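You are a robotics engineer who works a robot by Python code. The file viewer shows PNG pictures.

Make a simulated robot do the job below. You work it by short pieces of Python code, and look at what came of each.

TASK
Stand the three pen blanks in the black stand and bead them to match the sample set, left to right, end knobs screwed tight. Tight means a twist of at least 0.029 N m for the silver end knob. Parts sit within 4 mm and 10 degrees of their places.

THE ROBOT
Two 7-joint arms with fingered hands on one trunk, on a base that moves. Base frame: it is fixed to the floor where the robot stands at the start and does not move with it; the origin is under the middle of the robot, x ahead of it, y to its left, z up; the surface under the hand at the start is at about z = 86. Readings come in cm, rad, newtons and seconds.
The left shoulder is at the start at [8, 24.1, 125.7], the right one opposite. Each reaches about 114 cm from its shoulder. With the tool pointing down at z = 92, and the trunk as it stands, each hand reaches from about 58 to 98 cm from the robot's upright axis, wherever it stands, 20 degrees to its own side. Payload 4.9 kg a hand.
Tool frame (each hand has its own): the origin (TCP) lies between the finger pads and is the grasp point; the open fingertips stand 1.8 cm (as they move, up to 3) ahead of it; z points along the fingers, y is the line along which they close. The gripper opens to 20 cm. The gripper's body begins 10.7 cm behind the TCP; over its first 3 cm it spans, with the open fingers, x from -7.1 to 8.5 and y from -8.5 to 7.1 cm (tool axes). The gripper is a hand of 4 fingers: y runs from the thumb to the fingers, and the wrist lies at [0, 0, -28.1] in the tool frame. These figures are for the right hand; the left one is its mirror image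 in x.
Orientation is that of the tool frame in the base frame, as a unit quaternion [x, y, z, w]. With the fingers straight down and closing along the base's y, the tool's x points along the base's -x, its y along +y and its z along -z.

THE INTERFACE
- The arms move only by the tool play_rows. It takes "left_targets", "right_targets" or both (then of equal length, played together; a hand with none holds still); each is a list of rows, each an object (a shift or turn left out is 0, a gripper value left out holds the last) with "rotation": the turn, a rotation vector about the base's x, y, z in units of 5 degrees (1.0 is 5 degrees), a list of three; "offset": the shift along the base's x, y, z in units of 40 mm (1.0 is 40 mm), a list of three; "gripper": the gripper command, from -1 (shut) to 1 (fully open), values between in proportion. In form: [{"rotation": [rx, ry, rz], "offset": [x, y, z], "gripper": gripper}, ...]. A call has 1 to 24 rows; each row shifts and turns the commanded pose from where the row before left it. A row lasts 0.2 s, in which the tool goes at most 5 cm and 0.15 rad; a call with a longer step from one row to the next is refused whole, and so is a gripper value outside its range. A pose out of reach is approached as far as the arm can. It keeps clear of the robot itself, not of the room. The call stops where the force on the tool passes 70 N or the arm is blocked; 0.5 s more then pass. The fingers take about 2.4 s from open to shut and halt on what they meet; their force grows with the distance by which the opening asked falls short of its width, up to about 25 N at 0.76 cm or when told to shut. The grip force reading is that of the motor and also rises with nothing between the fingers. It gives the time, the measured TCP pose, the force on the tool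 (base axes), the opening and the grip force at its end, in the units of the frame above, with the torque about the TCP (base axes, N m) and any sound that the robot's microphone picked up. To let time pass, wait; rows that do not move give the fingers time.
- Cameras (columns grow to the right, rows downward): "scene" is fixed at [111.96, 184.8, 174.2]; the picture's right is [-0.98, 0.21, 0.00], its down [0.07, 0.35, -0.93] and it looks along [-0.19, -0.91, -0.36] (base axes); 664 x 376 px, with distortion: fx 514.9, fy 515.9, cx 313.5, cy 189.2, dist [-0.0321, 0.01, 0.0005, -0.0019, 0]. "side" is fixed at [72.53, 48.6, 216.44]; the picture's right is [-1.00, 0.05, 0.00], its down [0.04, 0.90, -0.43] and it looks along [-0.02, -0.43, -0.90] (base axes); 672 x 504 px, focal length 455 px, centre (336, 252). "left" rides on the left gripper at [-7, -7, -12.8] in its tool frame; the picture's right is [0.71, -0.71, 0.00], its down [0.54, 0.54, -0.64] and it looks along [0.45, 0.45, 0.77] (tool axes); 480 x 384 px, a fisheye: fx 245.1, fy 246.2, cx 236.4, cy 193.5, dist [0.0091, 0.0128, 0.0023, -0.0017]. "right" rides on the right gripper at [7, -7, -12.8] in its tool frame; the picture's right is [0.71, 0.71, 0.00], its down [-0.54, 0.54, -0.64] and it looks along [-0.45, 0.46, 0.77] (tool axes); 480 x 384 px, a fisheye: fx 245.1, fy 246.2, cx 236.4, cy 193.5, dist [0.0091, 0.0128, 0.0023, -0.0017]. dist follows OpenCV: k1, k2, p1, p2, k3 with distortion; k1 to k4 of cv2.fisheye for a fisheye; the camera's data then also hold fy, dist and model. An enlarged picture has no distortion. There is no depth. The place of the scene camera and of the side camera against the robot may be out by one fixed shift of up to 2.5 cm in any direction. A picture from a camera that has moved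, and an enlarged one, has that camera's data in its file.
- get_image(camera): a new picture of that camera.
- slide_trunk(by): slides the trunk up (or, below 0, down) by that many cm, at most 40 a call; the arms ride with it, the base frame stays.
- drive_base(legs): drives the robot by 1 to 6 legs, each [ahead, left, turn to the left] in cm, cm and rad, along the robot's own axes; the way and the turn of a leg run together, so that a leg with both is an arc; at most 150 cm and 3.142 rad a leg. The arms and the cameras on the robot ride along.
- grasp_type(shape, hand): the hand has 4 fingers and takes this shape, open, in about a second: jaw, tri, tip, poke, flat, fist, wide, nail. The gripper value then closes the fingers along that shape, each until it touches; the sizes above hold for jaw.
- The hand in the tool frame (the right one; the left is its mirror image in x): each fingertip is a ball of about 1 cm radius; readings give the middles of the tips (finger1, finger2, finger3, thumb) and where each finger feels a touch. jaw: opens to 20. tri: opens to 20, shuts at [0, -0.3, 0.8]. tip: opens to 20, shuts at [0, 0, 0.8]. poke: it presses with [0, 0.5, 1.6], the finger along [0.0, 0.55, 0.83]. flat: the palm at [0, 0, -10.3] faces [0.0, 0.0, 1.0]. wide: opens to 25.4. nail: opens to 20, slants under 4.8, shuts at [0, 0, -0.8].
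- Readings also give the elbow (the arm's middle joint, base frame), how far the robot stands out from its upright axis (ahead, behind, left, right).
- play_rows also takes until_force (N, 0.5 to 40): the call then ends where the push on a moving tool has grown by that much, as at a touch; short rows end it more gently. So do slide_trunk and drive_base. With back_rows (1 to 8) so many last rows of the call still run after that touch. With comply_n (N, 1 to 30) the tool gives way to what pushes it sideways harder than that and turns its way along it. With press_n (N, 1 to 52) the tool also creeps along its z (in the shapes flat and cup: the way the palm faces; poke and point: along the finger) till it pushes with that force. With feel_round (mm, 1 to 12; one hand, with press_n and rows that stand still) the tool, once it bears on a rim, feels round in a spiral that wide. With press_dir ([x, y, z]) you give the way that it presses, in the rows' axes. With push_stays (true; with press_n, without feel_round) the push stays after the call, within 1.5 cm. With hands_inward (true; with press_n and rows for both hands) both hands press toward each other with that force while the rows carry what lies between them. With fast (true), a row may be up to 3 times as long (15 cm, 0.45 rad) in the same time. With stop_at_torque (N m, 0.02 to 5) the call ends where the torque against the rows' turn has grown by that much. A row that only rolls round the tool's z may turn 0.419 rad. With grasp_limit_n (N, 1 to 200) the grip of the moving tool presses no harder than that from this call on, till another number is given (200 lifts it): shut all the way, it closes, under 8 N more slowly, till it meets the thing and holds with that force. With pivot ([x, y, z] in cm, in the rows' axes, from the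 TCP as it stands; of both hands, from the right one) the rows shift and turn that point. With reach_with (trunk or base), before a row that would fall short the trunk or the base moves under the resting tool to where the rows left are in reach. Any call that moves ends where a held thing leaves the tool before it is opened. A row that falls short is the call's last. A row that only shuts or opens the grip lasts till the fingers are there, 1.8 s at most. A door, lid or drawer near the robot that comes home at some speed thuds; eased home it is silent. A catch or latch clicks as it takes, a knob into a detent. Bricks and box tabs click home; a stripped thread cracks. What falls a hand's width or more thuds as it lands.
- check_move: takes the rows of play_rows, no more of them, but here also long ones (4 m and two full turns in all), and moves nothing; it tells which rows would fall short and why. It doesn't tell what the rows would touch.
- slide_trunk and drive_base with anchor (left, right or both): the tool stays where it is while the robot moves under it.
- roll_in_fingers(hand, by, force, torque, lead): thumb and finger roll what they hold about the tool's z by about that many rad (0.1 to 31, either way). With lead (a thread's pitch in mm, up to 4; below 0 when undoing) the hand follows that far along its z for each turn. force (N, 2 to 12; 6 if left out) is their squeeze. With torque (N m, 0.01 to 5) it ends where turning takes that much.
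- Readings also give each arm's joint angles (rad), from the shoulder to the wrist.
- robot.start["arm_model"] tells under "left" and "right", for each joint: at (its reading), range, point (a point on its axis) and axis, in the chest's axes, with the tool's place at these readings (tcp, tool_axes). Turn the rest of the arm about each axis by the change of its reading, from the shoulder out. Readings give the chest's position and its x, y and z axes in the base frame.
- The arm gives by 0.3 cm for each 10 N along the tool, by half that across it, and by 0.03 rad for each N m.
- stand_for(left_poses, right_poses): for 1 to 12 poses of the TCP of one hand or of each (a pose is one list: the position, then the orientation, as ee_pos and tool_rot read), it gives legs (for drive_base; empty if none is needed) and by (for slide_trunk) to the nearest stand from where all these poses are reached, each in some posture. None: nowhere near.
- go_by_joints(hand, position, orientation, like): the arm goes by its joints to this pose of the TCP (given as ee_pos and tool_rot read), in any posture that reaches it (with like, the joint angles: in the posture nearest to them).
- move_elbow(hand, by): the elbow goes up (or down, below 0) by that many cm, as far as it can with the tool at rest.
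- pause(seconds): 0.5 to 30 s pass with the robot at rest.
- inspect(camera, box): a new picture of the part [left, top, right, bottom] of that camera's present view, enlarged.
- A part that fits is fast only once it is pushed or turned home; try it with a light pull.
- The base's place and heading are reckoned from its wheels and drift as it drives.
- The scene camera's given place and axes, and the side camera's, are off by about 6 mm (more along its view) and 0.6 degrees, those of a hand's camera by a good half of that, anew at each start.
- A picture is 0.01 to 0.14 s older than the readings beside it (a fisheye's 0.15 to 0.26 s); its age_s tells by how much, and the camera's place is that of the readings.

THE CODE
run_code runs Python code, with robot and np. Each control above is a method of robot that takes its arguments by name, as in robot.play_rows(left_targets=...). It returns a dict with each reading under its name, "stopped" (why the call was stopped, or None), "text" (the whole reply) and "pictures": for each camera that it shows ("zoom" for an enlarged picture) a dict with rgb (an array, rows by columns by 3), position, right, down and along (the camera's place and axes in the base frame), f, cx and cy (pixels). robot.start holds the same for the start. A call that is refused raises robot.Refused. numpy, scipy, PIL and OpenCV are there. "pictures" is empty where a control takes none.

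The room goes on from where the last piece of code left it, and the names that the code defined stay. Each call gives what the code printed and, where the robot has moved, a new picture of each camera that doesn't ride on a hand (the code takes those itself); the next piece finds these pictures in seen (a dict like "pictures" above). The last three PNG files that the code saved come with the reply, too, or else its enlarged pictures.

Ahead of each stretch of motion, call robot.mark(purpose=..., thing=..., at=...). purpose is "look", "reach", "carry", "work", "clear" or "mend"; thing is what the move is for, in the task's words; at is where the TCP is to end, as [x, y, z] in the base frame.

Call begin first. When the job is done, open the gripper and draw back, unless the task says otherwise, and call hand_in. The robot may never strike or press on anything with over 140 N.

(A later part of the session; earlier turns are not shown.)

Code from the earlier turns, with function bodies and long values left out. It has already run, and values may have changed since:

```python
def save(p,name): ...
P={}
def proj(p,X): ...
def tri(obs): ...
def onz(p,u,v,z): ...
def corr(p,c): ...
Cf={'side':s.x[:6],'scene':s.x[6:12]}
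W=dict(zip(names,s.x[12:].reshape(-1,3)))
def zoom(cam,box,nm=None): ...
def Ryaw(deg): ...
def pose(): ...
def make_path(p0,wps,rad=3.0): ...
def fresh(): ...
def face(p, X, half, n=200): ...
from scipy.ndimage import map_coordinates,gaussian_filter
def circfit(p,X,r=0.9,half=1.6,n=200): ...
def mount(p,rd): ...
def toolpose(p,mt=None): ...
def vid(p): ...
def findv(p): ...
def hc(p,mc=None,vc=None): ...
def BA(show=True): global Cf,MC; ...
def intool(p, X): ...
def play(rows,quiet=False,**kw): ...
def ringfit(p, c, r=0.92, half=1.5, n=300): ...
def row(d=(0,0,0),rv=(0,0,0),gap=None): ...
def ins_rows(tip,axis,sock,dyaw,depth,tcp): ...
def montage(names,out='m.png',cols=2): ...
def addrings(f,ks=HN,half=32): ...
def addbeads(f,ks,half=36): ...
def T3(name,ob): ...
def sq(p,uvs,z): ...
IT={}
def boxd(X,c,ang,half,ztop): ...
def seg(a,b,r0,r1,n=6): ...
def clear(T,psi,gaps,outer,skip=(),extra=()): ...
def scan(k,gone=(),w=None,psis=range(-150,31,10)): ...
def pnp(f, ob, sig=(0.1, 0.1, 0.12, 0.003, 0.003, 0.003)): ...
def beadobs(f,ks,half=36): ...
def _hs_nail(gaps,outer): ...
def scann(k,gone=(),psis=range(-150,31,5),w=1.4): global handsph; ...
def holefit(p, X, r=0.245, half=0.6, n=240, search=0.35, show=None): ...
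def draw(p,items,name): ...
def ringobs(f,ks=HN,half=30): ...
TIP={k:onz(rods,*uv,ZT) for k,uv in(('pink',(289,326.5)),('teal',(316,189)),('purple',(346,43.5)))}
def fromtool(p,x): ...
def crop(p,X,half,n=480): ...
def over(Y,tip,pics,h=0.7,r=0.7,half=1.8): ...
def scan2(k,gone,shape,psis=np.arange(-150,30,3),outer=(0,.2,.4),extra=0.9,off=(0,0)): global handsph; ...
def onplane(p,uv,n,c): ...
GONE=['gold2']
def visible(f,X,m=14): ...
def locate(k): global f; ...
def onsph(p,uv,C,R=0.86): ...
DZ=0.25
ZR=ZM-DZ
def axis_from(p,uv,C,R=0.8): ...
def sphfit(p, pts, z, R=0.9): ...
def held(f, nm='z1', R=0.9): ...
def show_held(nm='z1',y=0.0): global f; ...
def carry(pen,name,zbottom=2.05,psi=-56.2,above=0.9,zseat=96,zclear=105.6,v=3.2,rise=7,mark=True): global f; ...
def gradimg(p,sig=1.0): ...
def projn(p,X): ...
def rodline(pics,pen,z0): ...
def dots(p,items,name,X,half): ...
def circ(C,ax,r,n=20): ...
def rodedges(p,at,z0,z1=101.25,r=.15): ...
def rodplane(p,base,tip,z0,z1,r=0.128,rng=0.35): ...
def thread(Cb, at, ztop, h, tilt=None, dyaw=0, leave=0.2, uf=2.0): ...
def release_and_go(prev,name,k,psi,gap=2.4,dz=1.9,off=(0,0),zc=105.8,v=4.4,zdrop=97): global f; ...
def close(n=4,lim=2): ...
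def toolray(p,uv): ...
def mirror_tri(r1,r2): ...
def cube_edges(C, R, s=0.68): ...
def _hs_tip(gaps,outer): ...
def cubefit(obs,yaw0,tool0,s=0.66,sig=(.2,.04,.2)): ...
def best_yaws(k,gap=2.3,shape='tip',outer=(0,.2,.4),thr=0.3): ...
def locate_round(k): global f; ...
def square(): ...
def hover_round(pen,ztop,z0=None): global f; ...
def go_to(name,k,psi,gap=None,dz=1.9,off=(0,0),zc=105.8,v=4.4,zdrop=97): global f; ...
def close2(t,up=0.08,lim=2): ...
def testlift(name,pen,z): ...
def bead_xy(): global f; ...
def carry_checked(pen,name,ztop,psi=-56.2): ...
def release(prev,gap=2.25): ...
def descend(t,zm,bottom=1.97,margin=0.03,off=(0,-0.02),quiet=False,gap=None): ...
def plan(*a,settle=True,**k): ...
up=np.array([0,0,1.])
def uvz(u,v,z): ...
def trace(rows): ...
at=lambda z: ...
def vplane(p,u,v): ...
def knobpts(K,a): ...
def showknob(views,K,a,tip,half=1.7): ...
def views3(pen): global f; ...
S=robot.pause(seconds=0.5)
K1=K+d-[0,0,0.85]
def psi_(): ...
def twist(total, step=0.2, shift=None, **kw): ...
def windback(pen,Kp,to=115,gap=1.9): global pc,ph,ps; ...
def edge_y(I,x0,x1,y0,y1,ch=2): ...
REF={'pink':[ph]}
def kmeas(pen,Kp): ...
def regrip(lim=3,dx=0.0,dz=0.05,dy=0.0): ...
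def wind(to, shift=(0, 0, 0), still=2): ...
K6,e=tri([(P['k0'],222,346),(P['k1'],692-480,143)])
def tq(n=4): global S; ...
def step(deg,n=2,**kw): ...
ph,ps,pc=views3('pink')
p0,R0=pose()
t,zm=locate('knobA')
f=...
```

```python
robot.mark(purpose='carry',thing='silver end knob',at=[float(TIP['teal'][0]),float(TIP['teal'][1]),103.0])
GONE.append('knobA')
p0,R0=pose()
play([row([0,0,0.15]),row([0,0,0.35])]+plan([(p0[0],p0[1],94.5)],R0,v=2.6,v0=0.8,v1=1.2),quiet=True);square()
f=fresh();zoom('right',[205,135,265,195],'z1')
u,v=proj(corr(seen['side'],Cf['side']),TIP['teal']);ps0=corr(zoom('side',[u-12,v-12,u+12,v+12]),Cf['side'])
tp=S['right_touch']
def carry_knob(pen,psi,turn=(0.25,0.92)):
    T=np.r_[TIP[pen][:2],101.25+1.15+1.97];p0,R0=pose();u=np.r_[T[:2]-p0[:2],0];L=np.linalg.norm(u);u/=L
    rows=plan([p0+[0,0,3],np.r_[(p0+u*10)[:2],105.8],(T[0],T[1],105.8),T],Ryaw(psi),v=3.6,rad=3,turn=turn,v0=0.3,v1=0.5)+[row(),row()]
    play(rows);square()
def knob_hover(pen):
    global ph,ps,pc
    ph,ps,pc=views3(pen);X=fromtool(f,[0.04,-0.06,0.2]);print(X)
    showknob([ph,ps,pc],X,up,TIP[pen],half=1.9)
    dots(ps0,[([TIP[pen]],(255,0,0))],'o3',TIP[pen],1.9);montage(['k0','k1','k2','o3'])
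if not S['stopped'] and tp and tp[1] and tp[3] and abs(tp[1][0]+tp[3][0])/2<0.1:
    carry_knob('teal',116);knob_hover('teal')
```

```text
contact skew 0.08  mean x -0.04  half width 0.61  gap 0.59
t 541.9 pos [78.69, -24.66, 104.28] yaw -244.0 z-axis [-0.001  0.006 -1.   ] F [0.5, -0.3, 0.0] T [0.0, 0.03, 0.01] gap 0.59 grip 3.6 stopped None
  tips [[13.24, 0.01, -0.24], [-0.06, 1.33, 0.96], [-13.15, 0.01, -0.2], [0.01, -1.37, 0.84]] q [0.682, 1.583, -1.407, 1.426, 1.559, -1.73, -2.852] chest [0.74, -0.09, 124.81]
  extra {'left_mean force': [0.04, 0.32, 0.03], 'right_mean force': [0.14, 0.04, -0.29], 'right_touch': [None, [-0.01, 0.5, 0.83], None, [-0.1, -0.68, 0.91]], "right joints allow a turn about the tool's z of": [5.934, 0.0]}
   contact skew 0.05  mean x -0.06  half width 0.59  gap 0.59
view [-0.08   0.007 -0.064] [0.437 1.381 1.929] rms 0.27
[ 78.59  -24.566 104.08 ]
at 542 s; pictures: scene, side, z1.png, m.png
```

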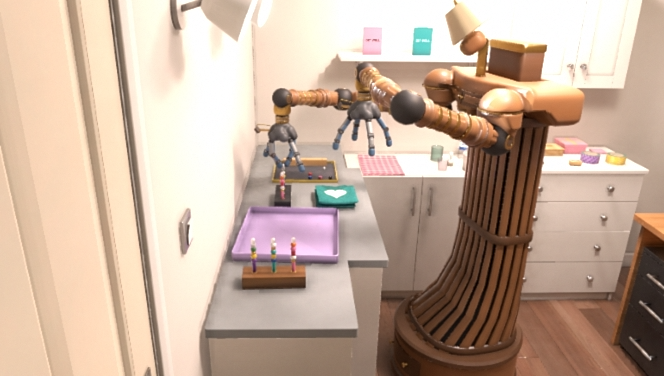

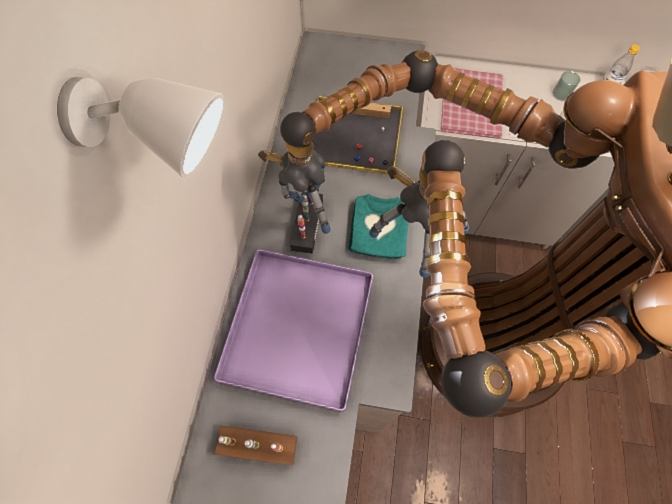

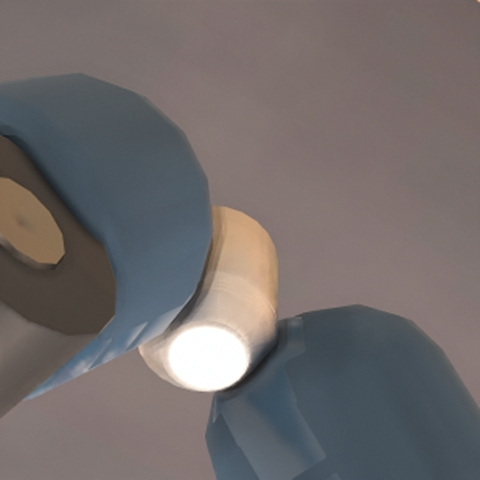

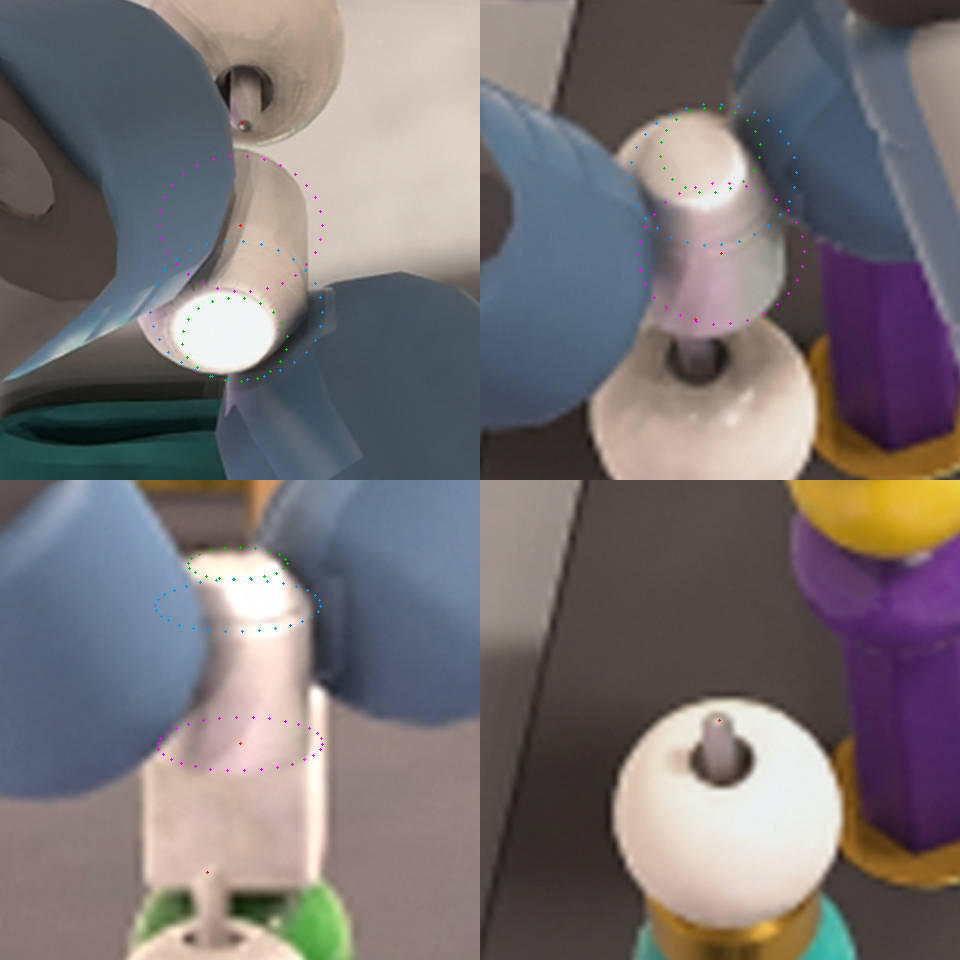

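```python
K,e=tri([(P['k0'],224,330),(P['k1'],213,158),(P['k2'],227,88)]);print('top',K,np.round(e,3),intool(f,K))
tip,e=tri([(P['k0'],244,126),(P['o3'],238,239),(P['k2'],209,390)]);print('tip',tip,np.round(e,3))
def knob_approach(pen,K,tip):
    global ph,ps,pc,K1
    TIP[pen]=tip.copy();d=tip-K;d[2]=0;L=K[2]-1.5-tip[2]-0.3
    play([row(d*0.7+[0,0,-L*0.3]),row(d*0.3+[0,0,-L*0.4]),row([0,0,-L*0.3]),row(),row(),row()])
    ph,ps,pc=views3(pen);K1=K+d-[0,0,L];showknob([ph,ps,pc],K1,up,tip,half=1.5)
knob_approach('teal',K,tip)
```

```text
top [ 78.702 -24.512 104.068] [0.007 0.023 0.019] [ 0.041 -0.185  0.212]
tip [ 78.852 -24.647 101.522] [0.012 0.018 0.009]
t 543.2 pos [78.85, -24.66, 103.54] yaw -244.0 z-axis [-0.001  0.006 -1.   ] F [-0.5, -0.8, 0.7] T [-0.02, 0.01, -0.01] gap 0.59 grip 3.7 stopped None
  tips [[13.24, 0.01, -0.24], [-0.06, 1.33, 0.96], [-13.15, 0.01, -0.2], [0.01, -1.37, 0.84]] q [0.684, 1.574, -1.41, 1.424, 1.55, -1.724, -2.855] chest [0.75, -0.1, 124.81]
  extra {'left_mean force': [-0.19, -0.04, 0.04], 'right_mean force': [0.34, 0.18, -0.1], 'right_touch': [None, [-0.02, 0.46, 0.87], None, [-0.09, -0.71, 0.92]], "right joints allow a turn about the tool's z of": [5.934, 0.0]}
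view [ 0.068  0.057 -0.039] [ 2.266 -1.987  2.708] rms 0.29
at 543 s; pictures: scene, side, m.png
```

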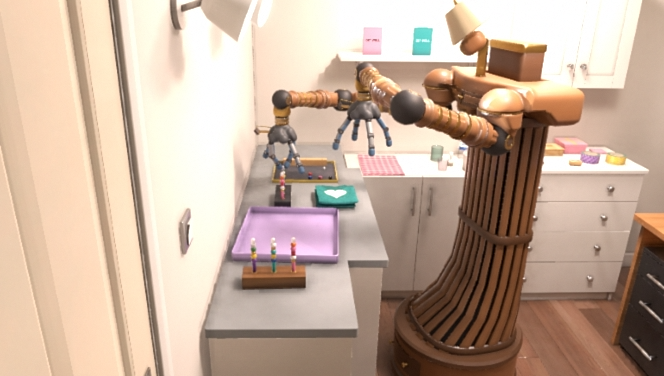

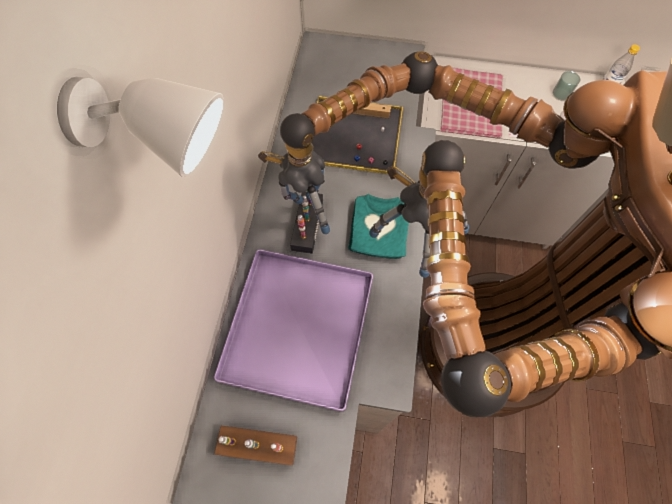

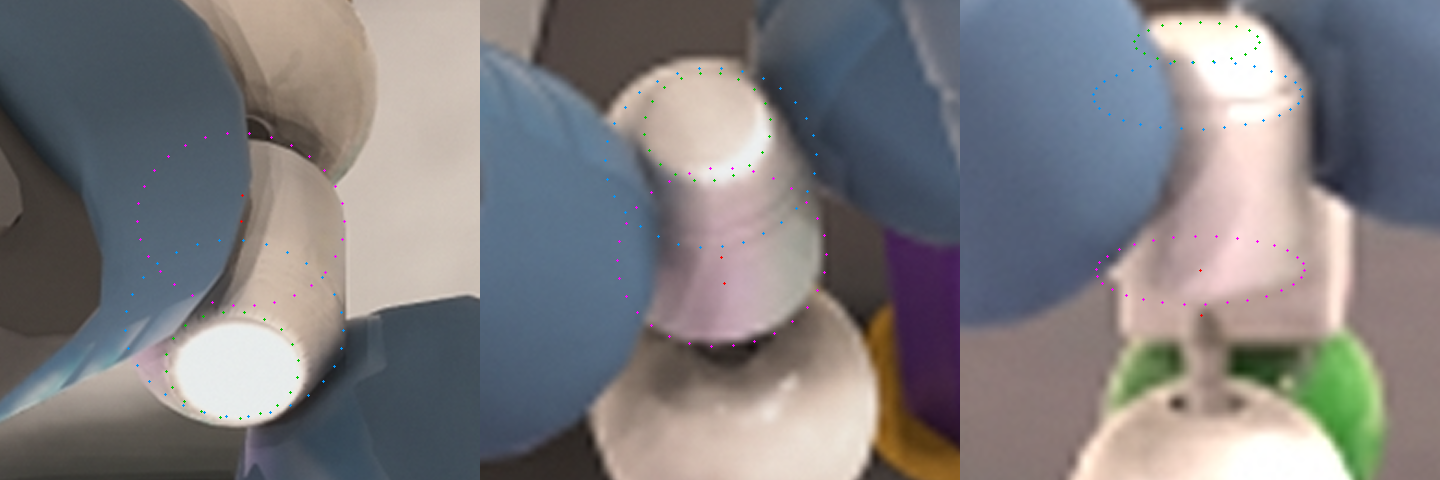

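```python
z0=S['right_ee_pos'][2]
play([row([0,0,-0.14])]*2+[row([0,0,-0.1])]*6,until_force=1.5);square();dn=z0-S['right_ee_pos'][2];print('down',dn,S['right_touch'])
ph,ps,pc=views3('teal');K2=np.r_[K1[:2],102.66]
showknob([ph,ps,pc],K2,up,tip,half=1.5)
```

```text
t 545.6 pos [78.98, -24.88, 102.89] yaw -244.0 z-axis [-0.001  0.006 -1.   ] F [-0.2, -0.4, 1.1] T [-0.02, 0.0, 0.01] gap 0.46 grip 3.0 stopped stopped in row 8 (right hand): the force on the tool changed by as much as was asked; the commanded pose now lies on the row's line, as far along as the tool got
  tips [[13.24, 0.01, -0.24], [0.04, 1.3, 0.89], [-13.15, 0.01, -0.2], [0.01, -1.37, 0.84]] q [0.682, 1.564, -1.414, 1.421, 1.541, -1.719, -2.861] chest [0.73, -0.1, 124.81]
  extra {'right_touch': [None, [0.11, 0.5, 0.88], None, [0.04, -0.69, 0.87]], "right joints allow a turn about the tool's z of": [5.934, 0.0], 'stopped in row 8 (right hand)': "the force on the tool changed by as much as was asked; the commanded pose now lies on the row's line, as far along as the tool got"}
   contact skew 0.04  mean x 0.07  half width 0.59  gap 0.46
down 0.6500000000000057 [None, [0.11, 0.5, 0.88], None, [0.04, -0.69, 0.87]]
view [ 0.049  0.037 -0.177] [ 0.91  -2.084  2.158] rms 0.29
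at 546 s; pictures: scene, side, m.png
```

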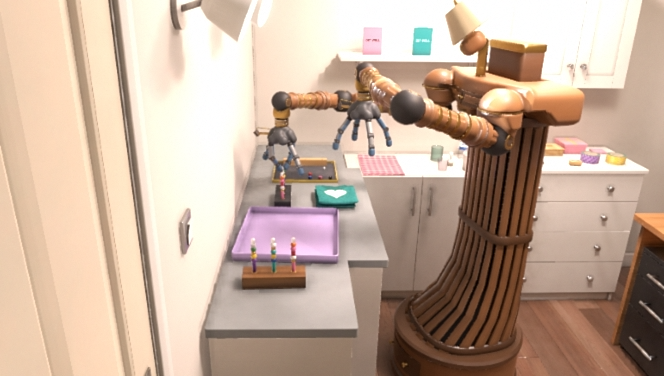

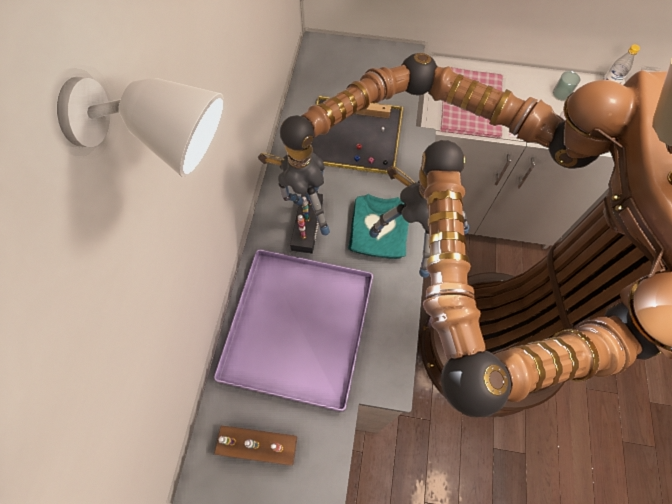

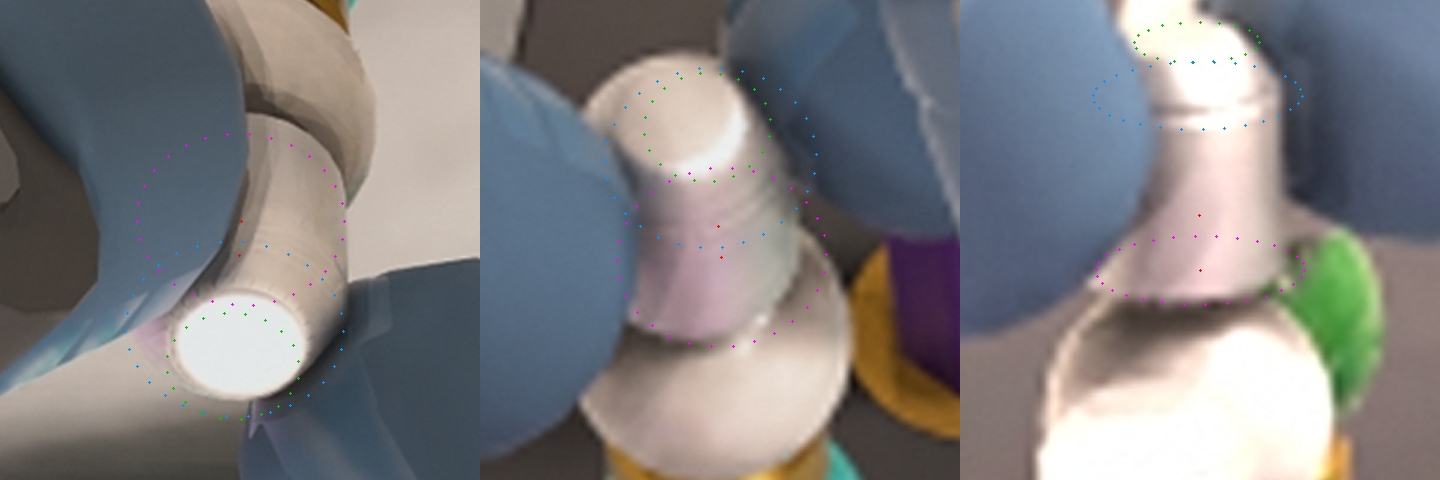

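```python
def twist(total,step=0.2,shift=None,**kw):
    # total>0: clockwise seen from above; about the vertical, so that the tool's tilt does not grow
    ax=np.array([0,0,-1.]);rows=[]
    if shift is not None:
        for i in range(3):rows.append(row(np.array(shift)/3,ax*np.sign(total)*0.12))
        total-=np.sign(total)*0.36
    n=int(np.ceil(abs(total)/step-1e-6));y0=psi_()
    try:play(rows+[row(rv=ax*total/n) for i in range(n)],quiet=True,**kw)
    except robot.Refused as e:
        print('refused',str(e)[:150]);ax=pose()[1].apply([0,0,1]);play(rows+[row(rv=ax*total/n) for i in range(n)],quiet=True,**kw)
    print('t %.1f psi %.1f -> %.1f'%(S['t'],y0,psi_()),'pos',S['right_ee_pos'],'z-axis',pose()[1].apply([0,0,1]),'F',S['right_contact_force'],'T',S['right_ft_torque'],'gap',S['right_finger_gap'],'grip',S['right_grasp_force'],'\n  touch',S.get('right_touch'),'\n  stopped:',S['stopped'],[(k,v) for k,v in S.items() if 'sound' in k or 'hear' in k])
p0,R0=pose()
robot.mark(purpose='work',thing='silver end knob',at=[78.86,-24.6,float(p0[2]-0.2)])
twist(np.radians(psi_()+190),0.25,shift=[-0.13,0.17,0],press_n=1.5,stop_at_torque=0.025)
if not S['stopped']:
    windback('teal',np.array([78.86,-24.5,102.62]),to=113);REF['teal']=[ph]
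```

```text
t 550.6 psi 116.0 -> -190.2 pos [78.76, -24.68, 102.84] z-axis [-0.007 -0.005 -1.   ] F [-0.6, -0.1, 1.6] T [0.0, 0.01, -0.01] gap 0.5 grip 2.9 
  touch [None, [-0.05, 0.51, 0.87], None, [0.03, -0.71, 0.89]] 
  stopped: None []
t 555.6 psi -189.9 -> 113.3 pos [78.74, -24.59, 102.67] z-axis [ 0.001  0.002 -1.   ] F [-1.1, -0.6, 0.7] T [-0.01, 0.01, 0.03] gap 1.98 grip 0.0 
  touch None 
  stopped: None []
[0.686, 1.576, -1.433, 1.433, 1.553, -1.702, -2.798] [78.76, -24.6, 102.67]
view [ 0.016  0.033 -0.142] [ 1.045 -1.171  2.734] rms 0.27
at 556 s; pictures: scene, side, m.png
```

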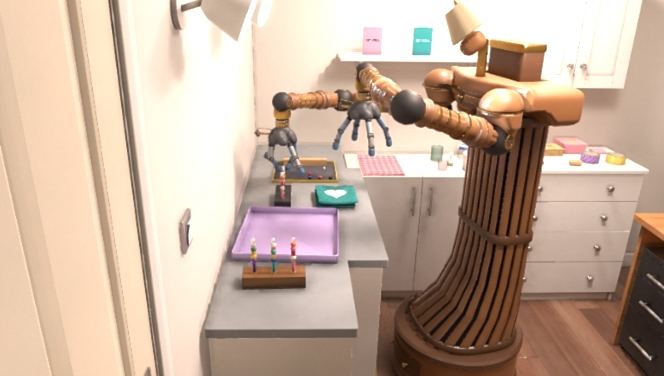

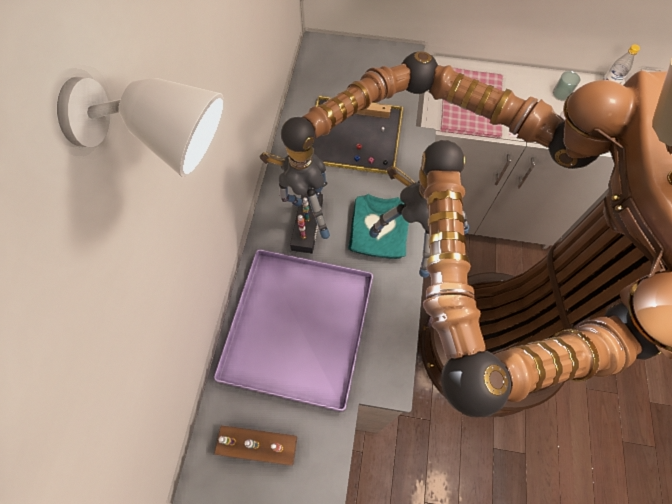

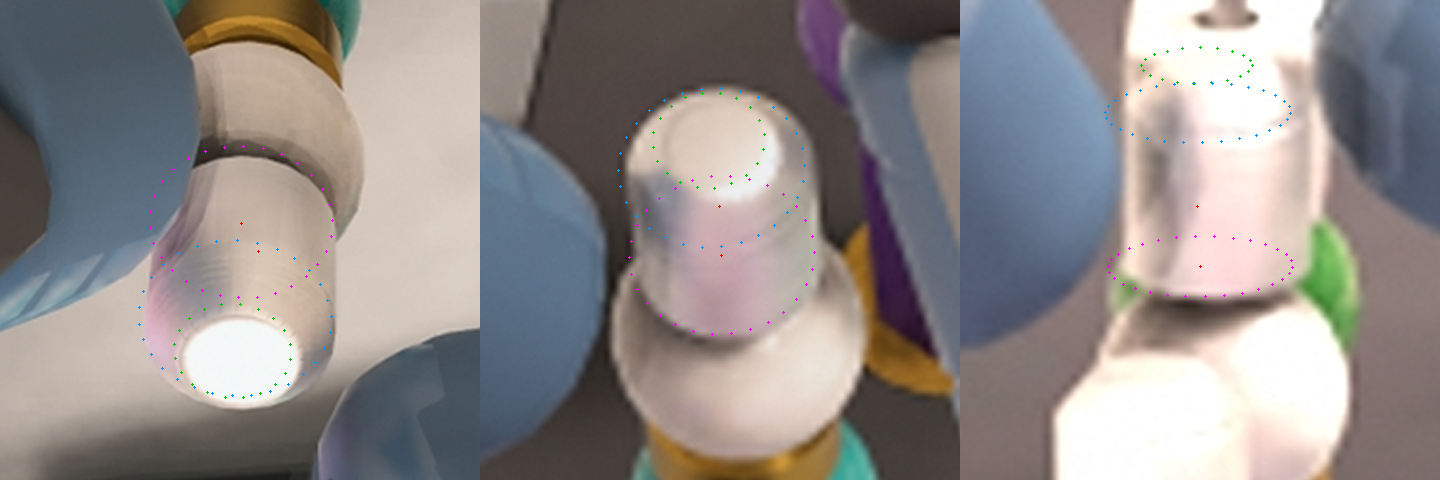

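```python
from scipy.ndimage import label as _label
def knob_top(ph,ztop):
    X=fromtool(f,[0,0,0.05]);q=crop(ph,X,1.3);im=q['rgb'].astype(float).min(2)
    m=gaussian_filter(im,1.5)>235;lb,n=_label(m);best=None
    for i in range(1,n+1):
        ys,xs=np.nonzero(lb==i);r=np.sqrt(len(ys)/np.pi)/(240/1.3)
        if 0.28<r<0.45:best=(xs.mean()+.5,ys.mean()+.5,r)
    if best is None:print('no top');return None
    K=onz(q,best[0],best[1],ztop);t=intool(f,K);print('knob top',K,'tool',t,'r %.2f'%best[2]);return K,t
def stroke(pen,ztop,press=None,to=-190,back=113,step=0.25):
    r=knob_top(ph,ztop)
    if r is None:return False
    K,t=r
    if max(abs(t[0]),abs(t[1]))>0.5:return False
    if not regrip(3,t[0]-0.04,float(np.clip(0.12-t[2],-0.1,0.25)),0.5*(t[1]+0.07)):return False
    c=W['h_'+pen]-fromtool(f,[t[0],0.5*t[1],0]);c[2]=0;c=c*0.7 if np.linalg.norm(c)>0.12 else None
    twist(np.radians(psi_()-to),step,shift=c,stop_at_torque=0.025,**({'press_n':press} if press else {}))
    tp=S.get('right_touch')
    if S['stopped'] or not(tp and tp[1] and tp[3]) or abs(tp[1][0]+tp[3][0])/2>0.15:print('check');return False
    if back is not None:windback(pen,np.r_[W['h_'+pen][:2],ztop],to=back);kmeas(pen,np.r_[W['h_'+pen][:2],ztop])
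    return True
stroke('teal',102.62,press=1.2)
```

```text
knob top [ 78.76  -24.522 102.62 ] tool [ 0.046 -0.175 -0.001] r 0.32
   contact skew -0.10  mean x -0.04  half width 0.66  gap 1.00
t 562.2 psi 113.0 -> -190.4 pos [78.92, -24.52, 102.67] z-axis [-0.008  0.001 -1.   ] F [0.7, -0.8, 0.1] T [0.03, -0.03, 0.03] gap 0.91 grip 2.8 
  touch [None, [-0.06, 0.63, 0.85], None, [0.07, -0.63, 0.79]] 
  stopped: None []
t 567.1 psi -189.9 -> 113.2 pos [78.97, -24.52, 102.67] z-axis [-0.007  0.004 -1.   ] F [0.5, -0.1, 0.7] T [-0.01, -0.01, 0.0] gap 1.84 grip 0.0 
  touch None 
  stopped: None []
[0.674, 1.531, -1.393, 1.419, 1.504, -1.74, -2.803] [78.95, -24.57, 102.62]
view [ 0.054  0.066 -0.154] [ 1.868 -2.164  2.166] rms 0.35
at 568 s; pictures: scene, side, m.png
```

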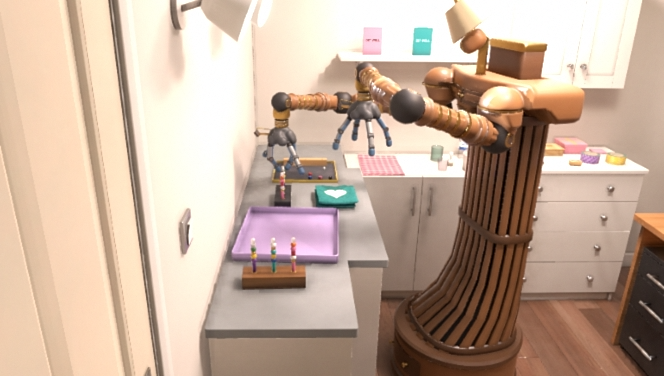

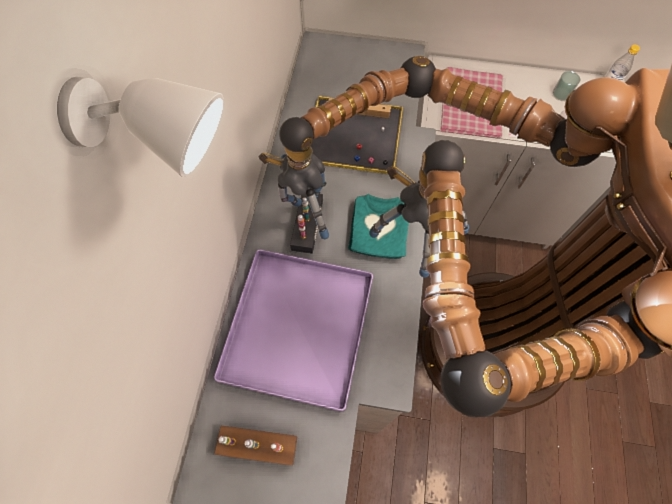

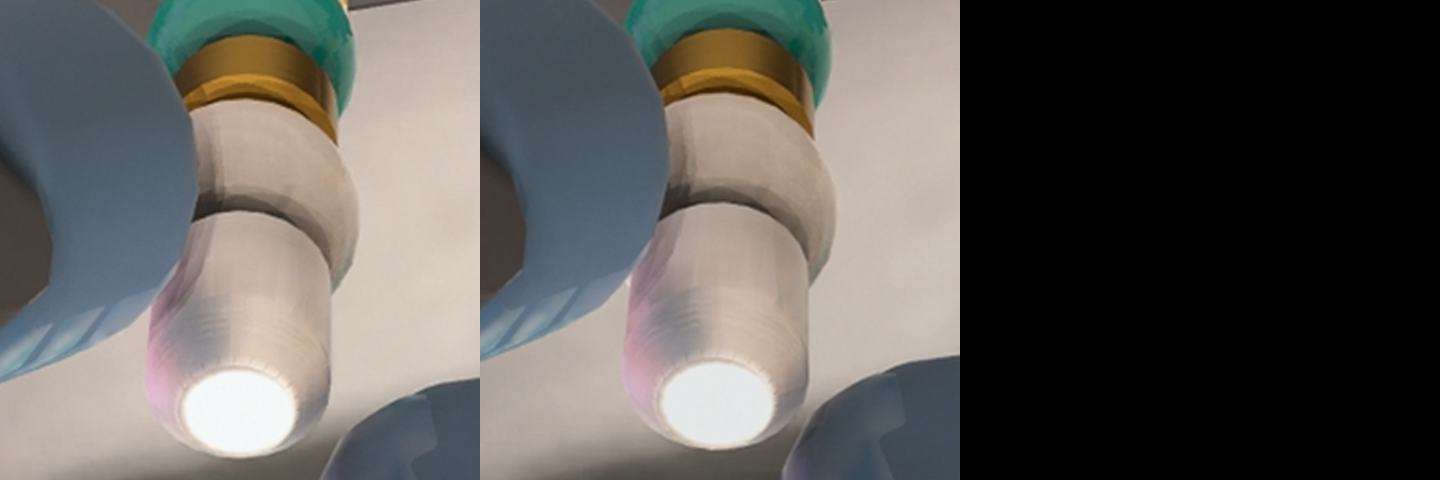

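```python
if stroke('teal',102.58):
    stroke('teal',102.54,back=None)
```

```text
no top
at 568 s; pictures: none, as the robot has not moved
```

```python
def knob_top(ph,ztop):
    X=fromtool(f,[0,0,0.05]);q=crop(ph,X,1.3);im=gaussian_filter(q['rgb'].astype(float).min(2),1.5);thr=np.percentile(im,98)-18
    lb,n=_label(im>thr);best=None
    for i in range(1,n+1):
        ys,xs=np.nonzero(lb==i);r=np.sqrt(len(ys)/np.pi)/(240/1.3)
        if 0.27<r<0.45:best=(xs.mean()+.5,ys.mean()+.5,r)
    P['q']=q
    if best is None:print('no top',thr);return None
    K=onz(q,best[0],best[1],ztop);t=intool(f,K);print('knob top',K,'tool',t,'r %.2f'%best[2],np.round(best[:2]));return K,t
knob_top(ph,102.58);save(P['q'],'q.png')
```

```text
knob top [ 78.821 -24.519 102.58 ] tool [ 0.006 -0.052  0.037] r 0.32 [234. 235.]
at 568 s; pictures: q.png
```

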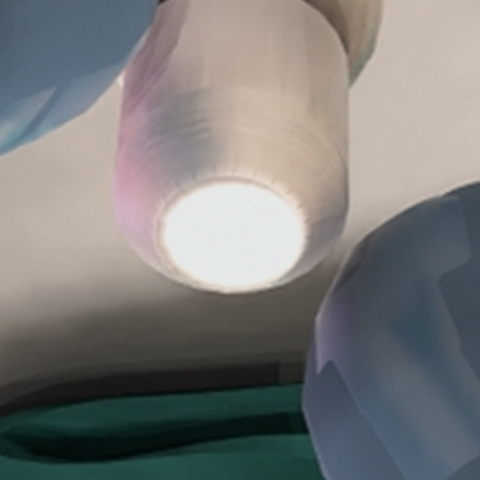

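```python
if stroke('teal',102.58):
    stroke('teal',102.54,back=None)
```

```text
knob top [ 78.821 -24.519 102.58 ] tool [ 0.006 -0.052  0.037] r 0.32 [234. 235.]
   contact skew -0.07  mean x -0.10  half width 0.66  gap 0.90
t 573.7 psi 112.7 -> -190.1 pos [78.94, -24.53, 102.64] z-axis [-0.008  0.001 -1.   ] F [-0.1, 0.9, -0.5] T [0.02, 0.04, -0.02] gap 0.97 grip 3.0 
  touch [None, [-0.09, 0.64, 0.77], None, [-0.06, -0.65, 0.78]] 
  stopped: None []
t 578.5 psi -189.8 -> 113.1 pos [78.94, -24.55, 102.68] z-axis [-0.003 -0.001 -1.   ] F [0.0, 0.1, 0.1] T [0.02, 0.0, -0.03] gap 1.85 grip 0.1 
  touch None 
  stopped: None []
[0.682, 1.58, -1.454, 1.424, 1.562, -1.686, -2.801] [78.89, -24.51, 102.67]
view [ 0.045  0.099 -0.14 ] [ 2.345 -1.822  1.464] rms 0.27
knob top [ 78.794 -24.503 102.54 ] tool [ 0.075 -0.039  0.112] r 0.32 [245. 221.]
   contact skew 0.10  mean x -0.01  half width 0.70  gap 0.52
t 585.3 psi 113.0 -> -190.3 pos [78.96, -24.52, 102.75] z-axis [-0.004  0.    -1.   ] F [0.4, -0.6, 0.5] T [0.02, -0.01, 0.01] gap 0.51 grip 2.9 
  touch [None, [-0.06, 0.56, 0.89], None, [-0.11, -0.63, 0.85]] 
  stopped: None []
at 585 s; pictures: scene, side, m.png
```

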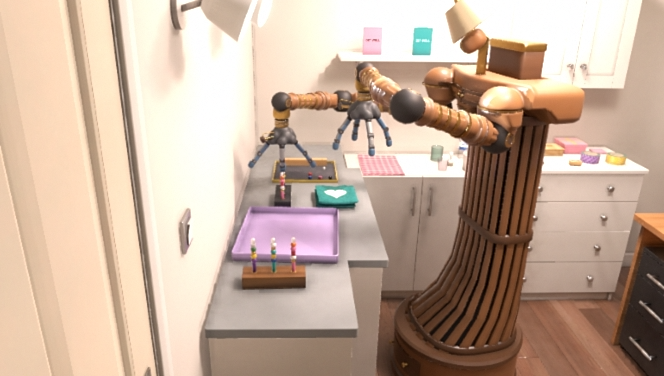

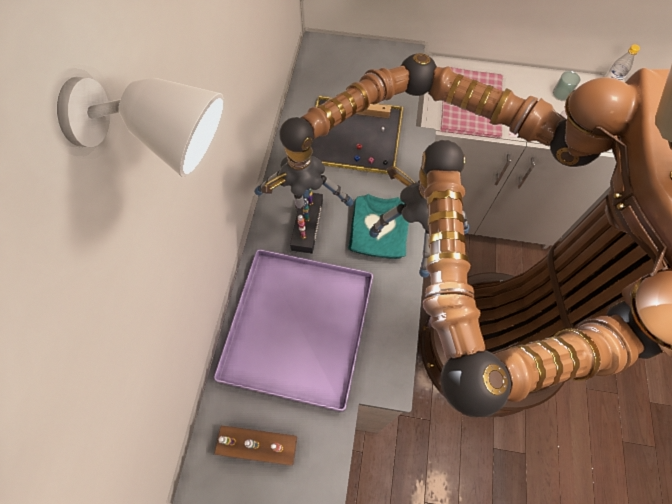

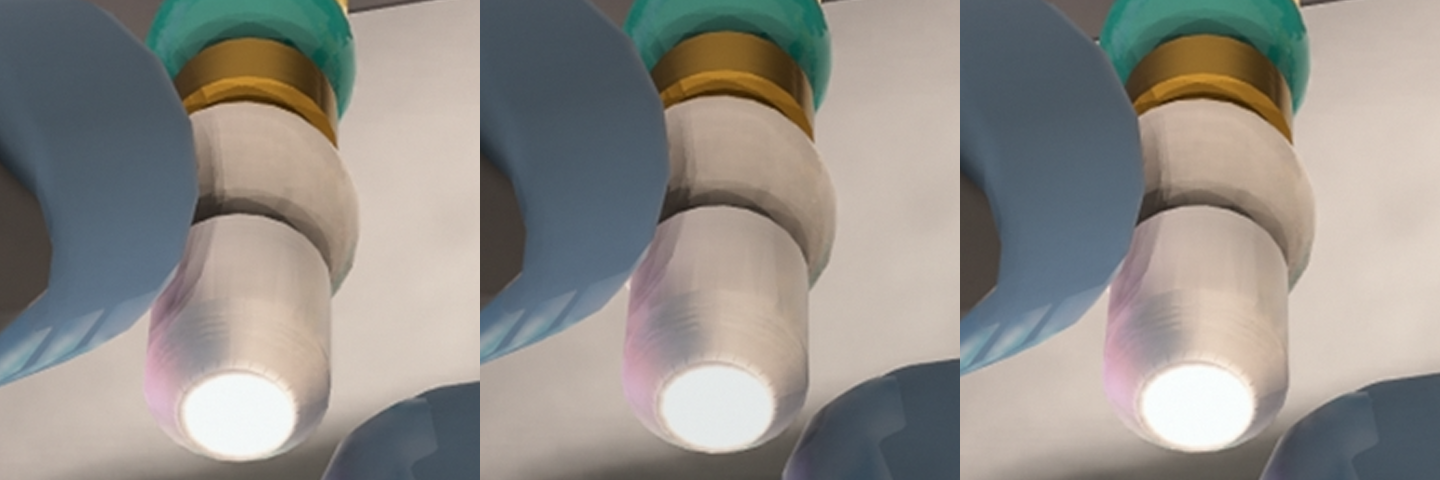

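```python
o=scan2('knobB',GONE,'tip',psis=np.arange(-180,30,4),outer=(0,.2,.4),extra=0.8);print([(int(x[1]),x[0],x[2][0][1] if x[2][0][0]<x[2][1][0] else x[2][1][1]) for x in o if x[0]>0.4])
```

```text
[(-180, 0.57, 'rack'), (-176, 0.64, 'rack'), (-172, 0.72, 'rack'), (-168, 0.82, 'rack'), (-164, 0.94, 'rack'), (-160, 1.09, 'rack'), (-156, 1.24, 'rack'), (-152, 1.28, 'red'), (-148, 0.63, 'red'), (-120, 0.62, 'rim-v'), (-100, 0.86, 'black'), (-84, 0.61, 'rim-v'), (-28, 0.63, 'rack'), (-24, 0.57, 'rack'), (-20, 0.53, 'rack'), (-16, 0.5, 'rack'), (-12, 0.49, 'rack'), (-8, 0.5, 'rack'), (-4, 0.53, 'rack'), (0, 0.57, 'rack'), (4, 0.64, 'rack'), (8, 0.72, 'rack'), (12, 0.82, 'rack'), (16, 0.94, 'rack'), (20, 1.09, 'rack'), (24, 1.24, 'rack'), (28, 1.28, 'red')]
at 585 s; pictures: none, as the robot has not moved
```

```python
p0,R0=pose();robot.mark(purpose='clear',thing='silver end knob',at=[float(p0[0]),float(p0[1]),106.5])
play([row(gap=2.2)],quiet=True)
k='knobB';T=np.r_[IT[k]['c'][:2],ZR+1.95];robot.mark(purpose='reach',thing='silver end knob',at=T.tolist())
p0,R0=pose();u=np.r_[p0[:2]-T[:2],0];L=np.linalg.norm(u);u/=L
rows=plan([(p0[0],p0[1],107),np.r_[(T+u*8)[:2],105],(T[0],T[1],97.5),T+[0,0,1.9]],Ryaw(-26),v=3.0,rad=2.6,turn=(0.0,0.9),v0=0.8,v1=0.5)
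tr=trace(rows);print(len(rows),[(float(round(p[2],1)),round(y),float(round(np.linalg.norm(p[:2]-p0[:2]),1))) for p,y in tr])
print([clear(p+[0,0,DZ],y,(2.2,),(0,),tuple(GONE)+(k,)) for p,y in tr[-5:]])
print(max(np.linalg.norm(r.get('rotation',[0,0,0])) for r in rows)*np.radians(5))
```

```text
26 [(104.0, -186, 0.0), (106.2, -179, 0.5), (106.9, -172, 2.9), (106.7, -164, 5.4), (106.6, -156, 8.0), (106.5, -149, 10.5), (106.3, -141, 13.0), (106.2, -133, 15.6), (106.1, -125, 18.1), (106.0, -118, 20.6), (105.8, -110, 23.2), (105.7, -102, 25.7), (105.6, -95, 28.3), (105.4, -87, 30.8), (105.3, -79, 33.3), (105.2, -72, 35.9), (104.9, -64, 38.4), (103.7, -56, 40.6), (102.0, -48, 42.5), (100.3, -41, 44.4), (98.5, -33, 46.2), (96.2, -26, 47.2), (93.4, -26, 47.3), (91.4, -26, 47.3), (90.4, -26, 47.3), (90.4, -26, 47.3)]
[[(5.68, 'rack'), (6.75, 'rack')], [(3.67, 'rack'), (4.13, 'rack')], [(2.45, 'rack'), (2.5, 'rack')], [(1.84, 'rack'), (1.84, 'rack')], [(1.84, 'rack'), (1.84, 'rack')]]
0.134443141165647
at 587 s; pictures: scene, side
```

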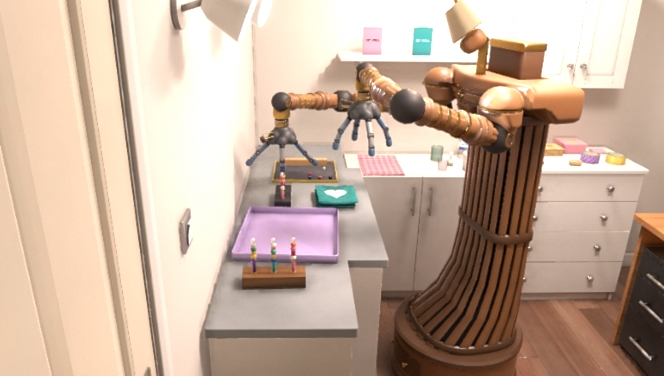

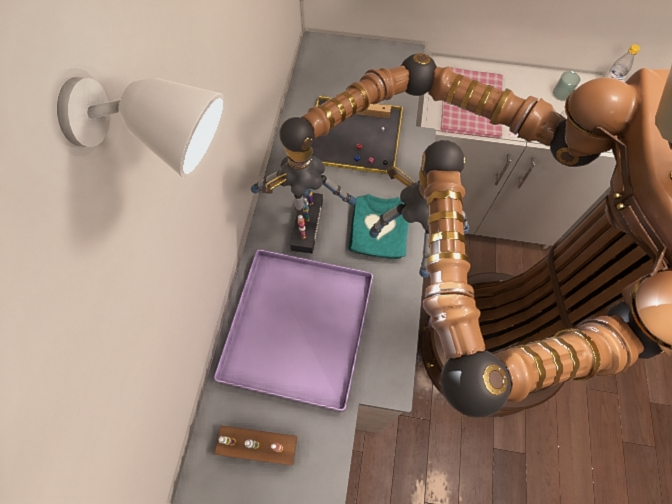

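```python
r2=rows[:23]+[{'offset':(np.array(rows[23]['offset'])+np.array(rows[24]['offset'])).tolist()}]+[row()]
play(rows[:22]+[{'offset':(np.array(rows[22]['offset'])+0.3*np.array(rows[23]['offset'])).tolist()},{'offset':(0.7*np.array(rows[23]['offset'])+np.array(rows[24]['offset'])).tolist()},row()])
t,zm=locate('knobB')
```

```text
t 592.5 pos [50.89, -62.9, 90.36] yaw -26.0 z-axis [-0.001  0.004 -1.   ] F [0.9, -0.6, 0.6] T [-0.01, -0.05, -0.02] gap 2.14 grip 0.1 stopped None
  tips [[14.59, 0.07, -1.23], [-0.03, 2.07, 0.77], [-14.24, -0.03, -0.92], [-0.07, -2.14, 0.88]] q [1.632, 1.428, -1.609, 1.869, 1.426, -1.573, -0.878] chest [0.48, -0.3, 125.5]
  extra {'left_mean force': [0.07, 0.02, -0.09], 'right_mean force': [0.54, 0.34, 0.06], "right joints allow a turn about the tool's z of": [4.014, -2.094]}
skip red 0.9455273394712277 0.04383449446652241
view [0. 0. 0.] [0. 0. 0.] rms nan
moved [0.072 0.061 0.   ] 1.6889168537671935
in tool [-0.034  0.169  2.114] mat at tool z 3.86
at 593 s; pictures: scene, side, d1.png
```

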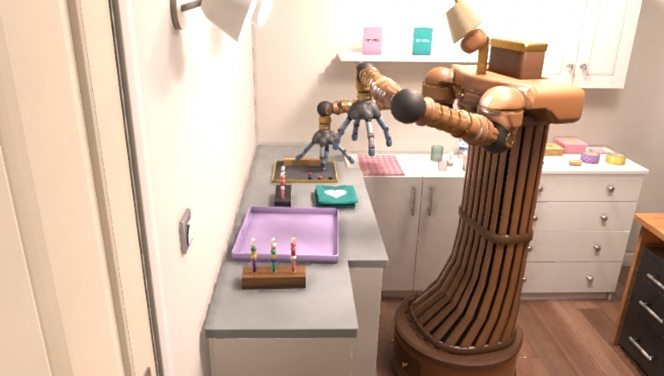

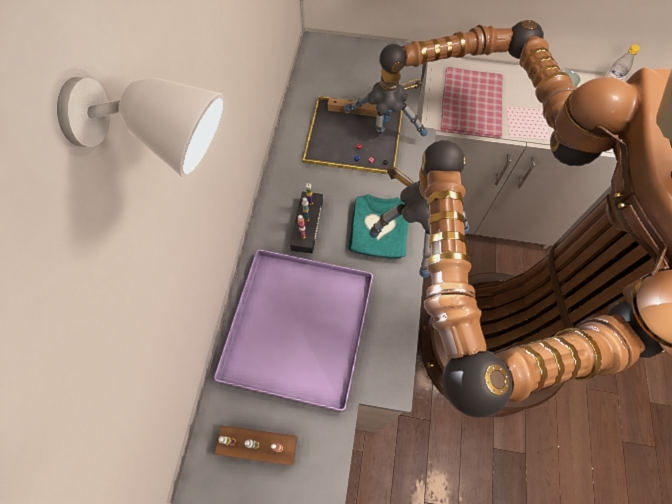

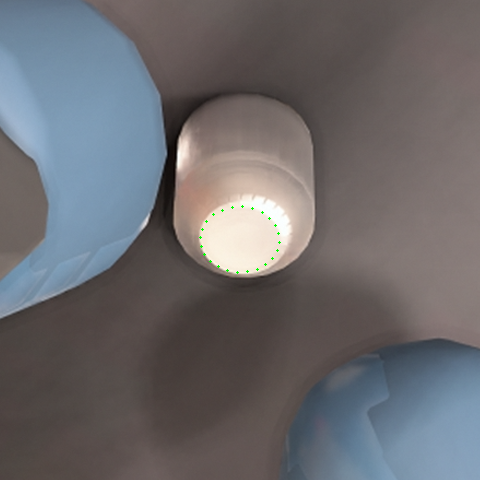

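```python
IT['knobB']['c'][:2]=fromtool(f,t)[:2]
descend(t+[0.03,0.02,0],zm,margin=-0.02,off=(0.02,-0.06))
t,zm=locate('knobB')
if abs(t[0])<0.2 and abs(t[1])<0.3:
    close2(t,up=0.03,lim=3);print(S['right_touch'])
    f=fresh();zoom('right',[205,135,265,195],'z0')
```

```text
t 594.8 pos [51.14, -62.67, 88.37] yaw -26.0 z-axis [-0.001  0.004 -1.   ] F [1.2, -0.7, 0.0] T [0.0, -0.04, -0.03] gap 2.34 grip 0.1 stopped stopped in row 7 (right hand): the force on the tool changed by as much as was asked; the commanded pose now lies on the row's line, as far along as the tool got
  tips [[14.59, 0.07, -1.23], [-0.03, 2.07, 0.77], [-14.24, -0.03, -0.92], [-0.05, -1.96, 0.76]] q [1.628, 1.405, -1.632, 1.862, 1.398, -1.559, -0.878] chest [0.49, -0.31, 125.5]
  extra {"right joints allow a turn about the tool's z of": [4.014, -2.094], 'stopped in row 7 (right hand)': "the force on the tool changed by as much as was asked; the commanded pose now lies on the row's line, as far along as the tool got"}
skip red 0.9436518493025102 0.01985850969866349
view [0. 0. 0.] [0. 0. 0.] rms nan
moved [0.14  0.264 0.   ] 1.475390662898376
in tool [-0.011  0.011  0.286] mat at tool z 2.04
t 596.3 pos [51.07, -62.55, 88.6] yaw -26.0 z-axis [-0.001  0.004 -1.   ] F [-0.9, -1.1, -0.5] T [0.02, -0.01, 0.01] gap 0.88 grip 3.2 stopped None
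  tips [[13.68, 0.02, -0.5], [0.06, 1.42, 0.87], [-13.73, 0.06, -0.72], [0.07, -1.37, 0.83]] q [1.628, 1.405, -1.63, 1.862, 1.398, -1.559, -0.878] chest [0.48, -0.31, 125.5]
  extra {'left_mean force': [-0.06, 0.47, 0.13], 'right_mean force': [-0.44, -0.06, -0.13], 'right_touch': [None, [-0.15, 0.54, 0.79], None, [0.09, -0.56, 0.74]], "right joints allow a turn about the tool's z of": [4.014, -2.094]}
   contact skew -0.12  mean x -0.03  half width 0.55  gap 0.88
[None, [-0.15, 0.54, 0.79], None, [0.09, -0.56, 0.74]]
at 596 s; pictures: scene, side, d1.png, z0.png
```

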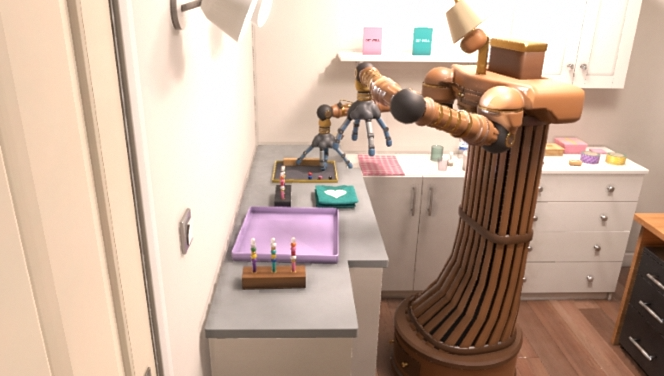

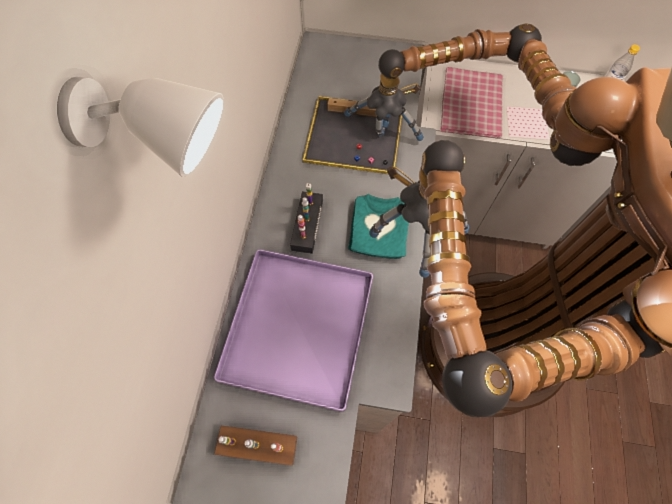

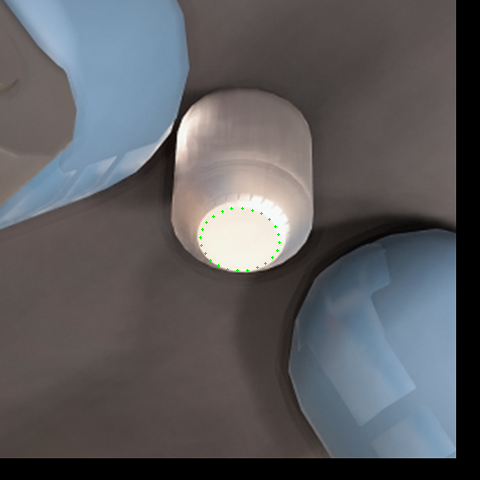

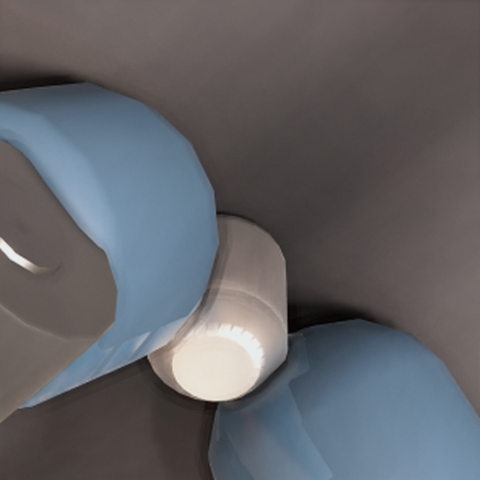

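```python
robot.mark(purpose='carry',thing='silver end knob',at=[float(TIP['purple'][0]),float(TIP['purple'][1]),103.0])
GONE.append('knobB')
p0,R0=pose()
play([row([0,0,0.15]),row([0,0,0.35])]+plan([(p0[0],p0[1],94.5)],R0,v=2.6,v0=0.8,v1=1.2),quiet=True);square()
f=fresh();zoom('right',[205,135,265,195],'z1')
u,v=proj(corr(seen['side'],Cf['side']),TIP['purple']);ps0=corr(zoom('side',[u-12,v-12,u+12,v+12]),Cf['side'])
tp=S['right_touch']
if not S['stopped'] and tp and tp[1] and tp[3] and abs(tp[1][0]+tp[3][0])/2<0.11:
    carry_knob('purple',42,turn=(0.1,0.9));knob_hover('purple')
```

```text
contact skew -0.10  mean x -0.01  half width 0.62  gap 0.88
t 601.9 pos [77.77, -30.35, 104.35] yaw 41.7 z-axis [ 0.003 -0.003 -1.   ] F [0.0, -0.1, 0.4] T [0.05, -0.01, -0.02] gap 0.76 grip 3.1 stopped None
  tips [[13.17, 0.01, -0.18], [0.07, 1.41, 0.75], [-13.21, 0.03, -0.33], [0.02, -1.44, 0.89]] q [0.78, 1.616, -1.454, 1.456, 1.592, -1.688, -1.621] chest [0.58, -0.21, 125.32]
  extra {'left_mean force': [-0.31, 0.03, -0.32], 'right_mean force': [-0.09, 0.04, -0.34], 'right_touch': [None, [0.03, 0.63, 0.84], None, [0.16, -0.55, 0.78]], "right joints allow a turn about the tool's z of": [4.538, -1.222]}
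   contact skew -0.07  mean x 0.10  half width 0.59  gap 0.76
skip h_pink 0.972 0.006 0.39166666666666666
skip h_teal 0.896 0.014 0.35
view [-0.036 -0.094 -0.046] [-2.502  0.894  0.237] rms 0.08
[ 77.851 -30.302 104.32 ]
at 602 s; pictures: scene, side, z1.png, m.png
```

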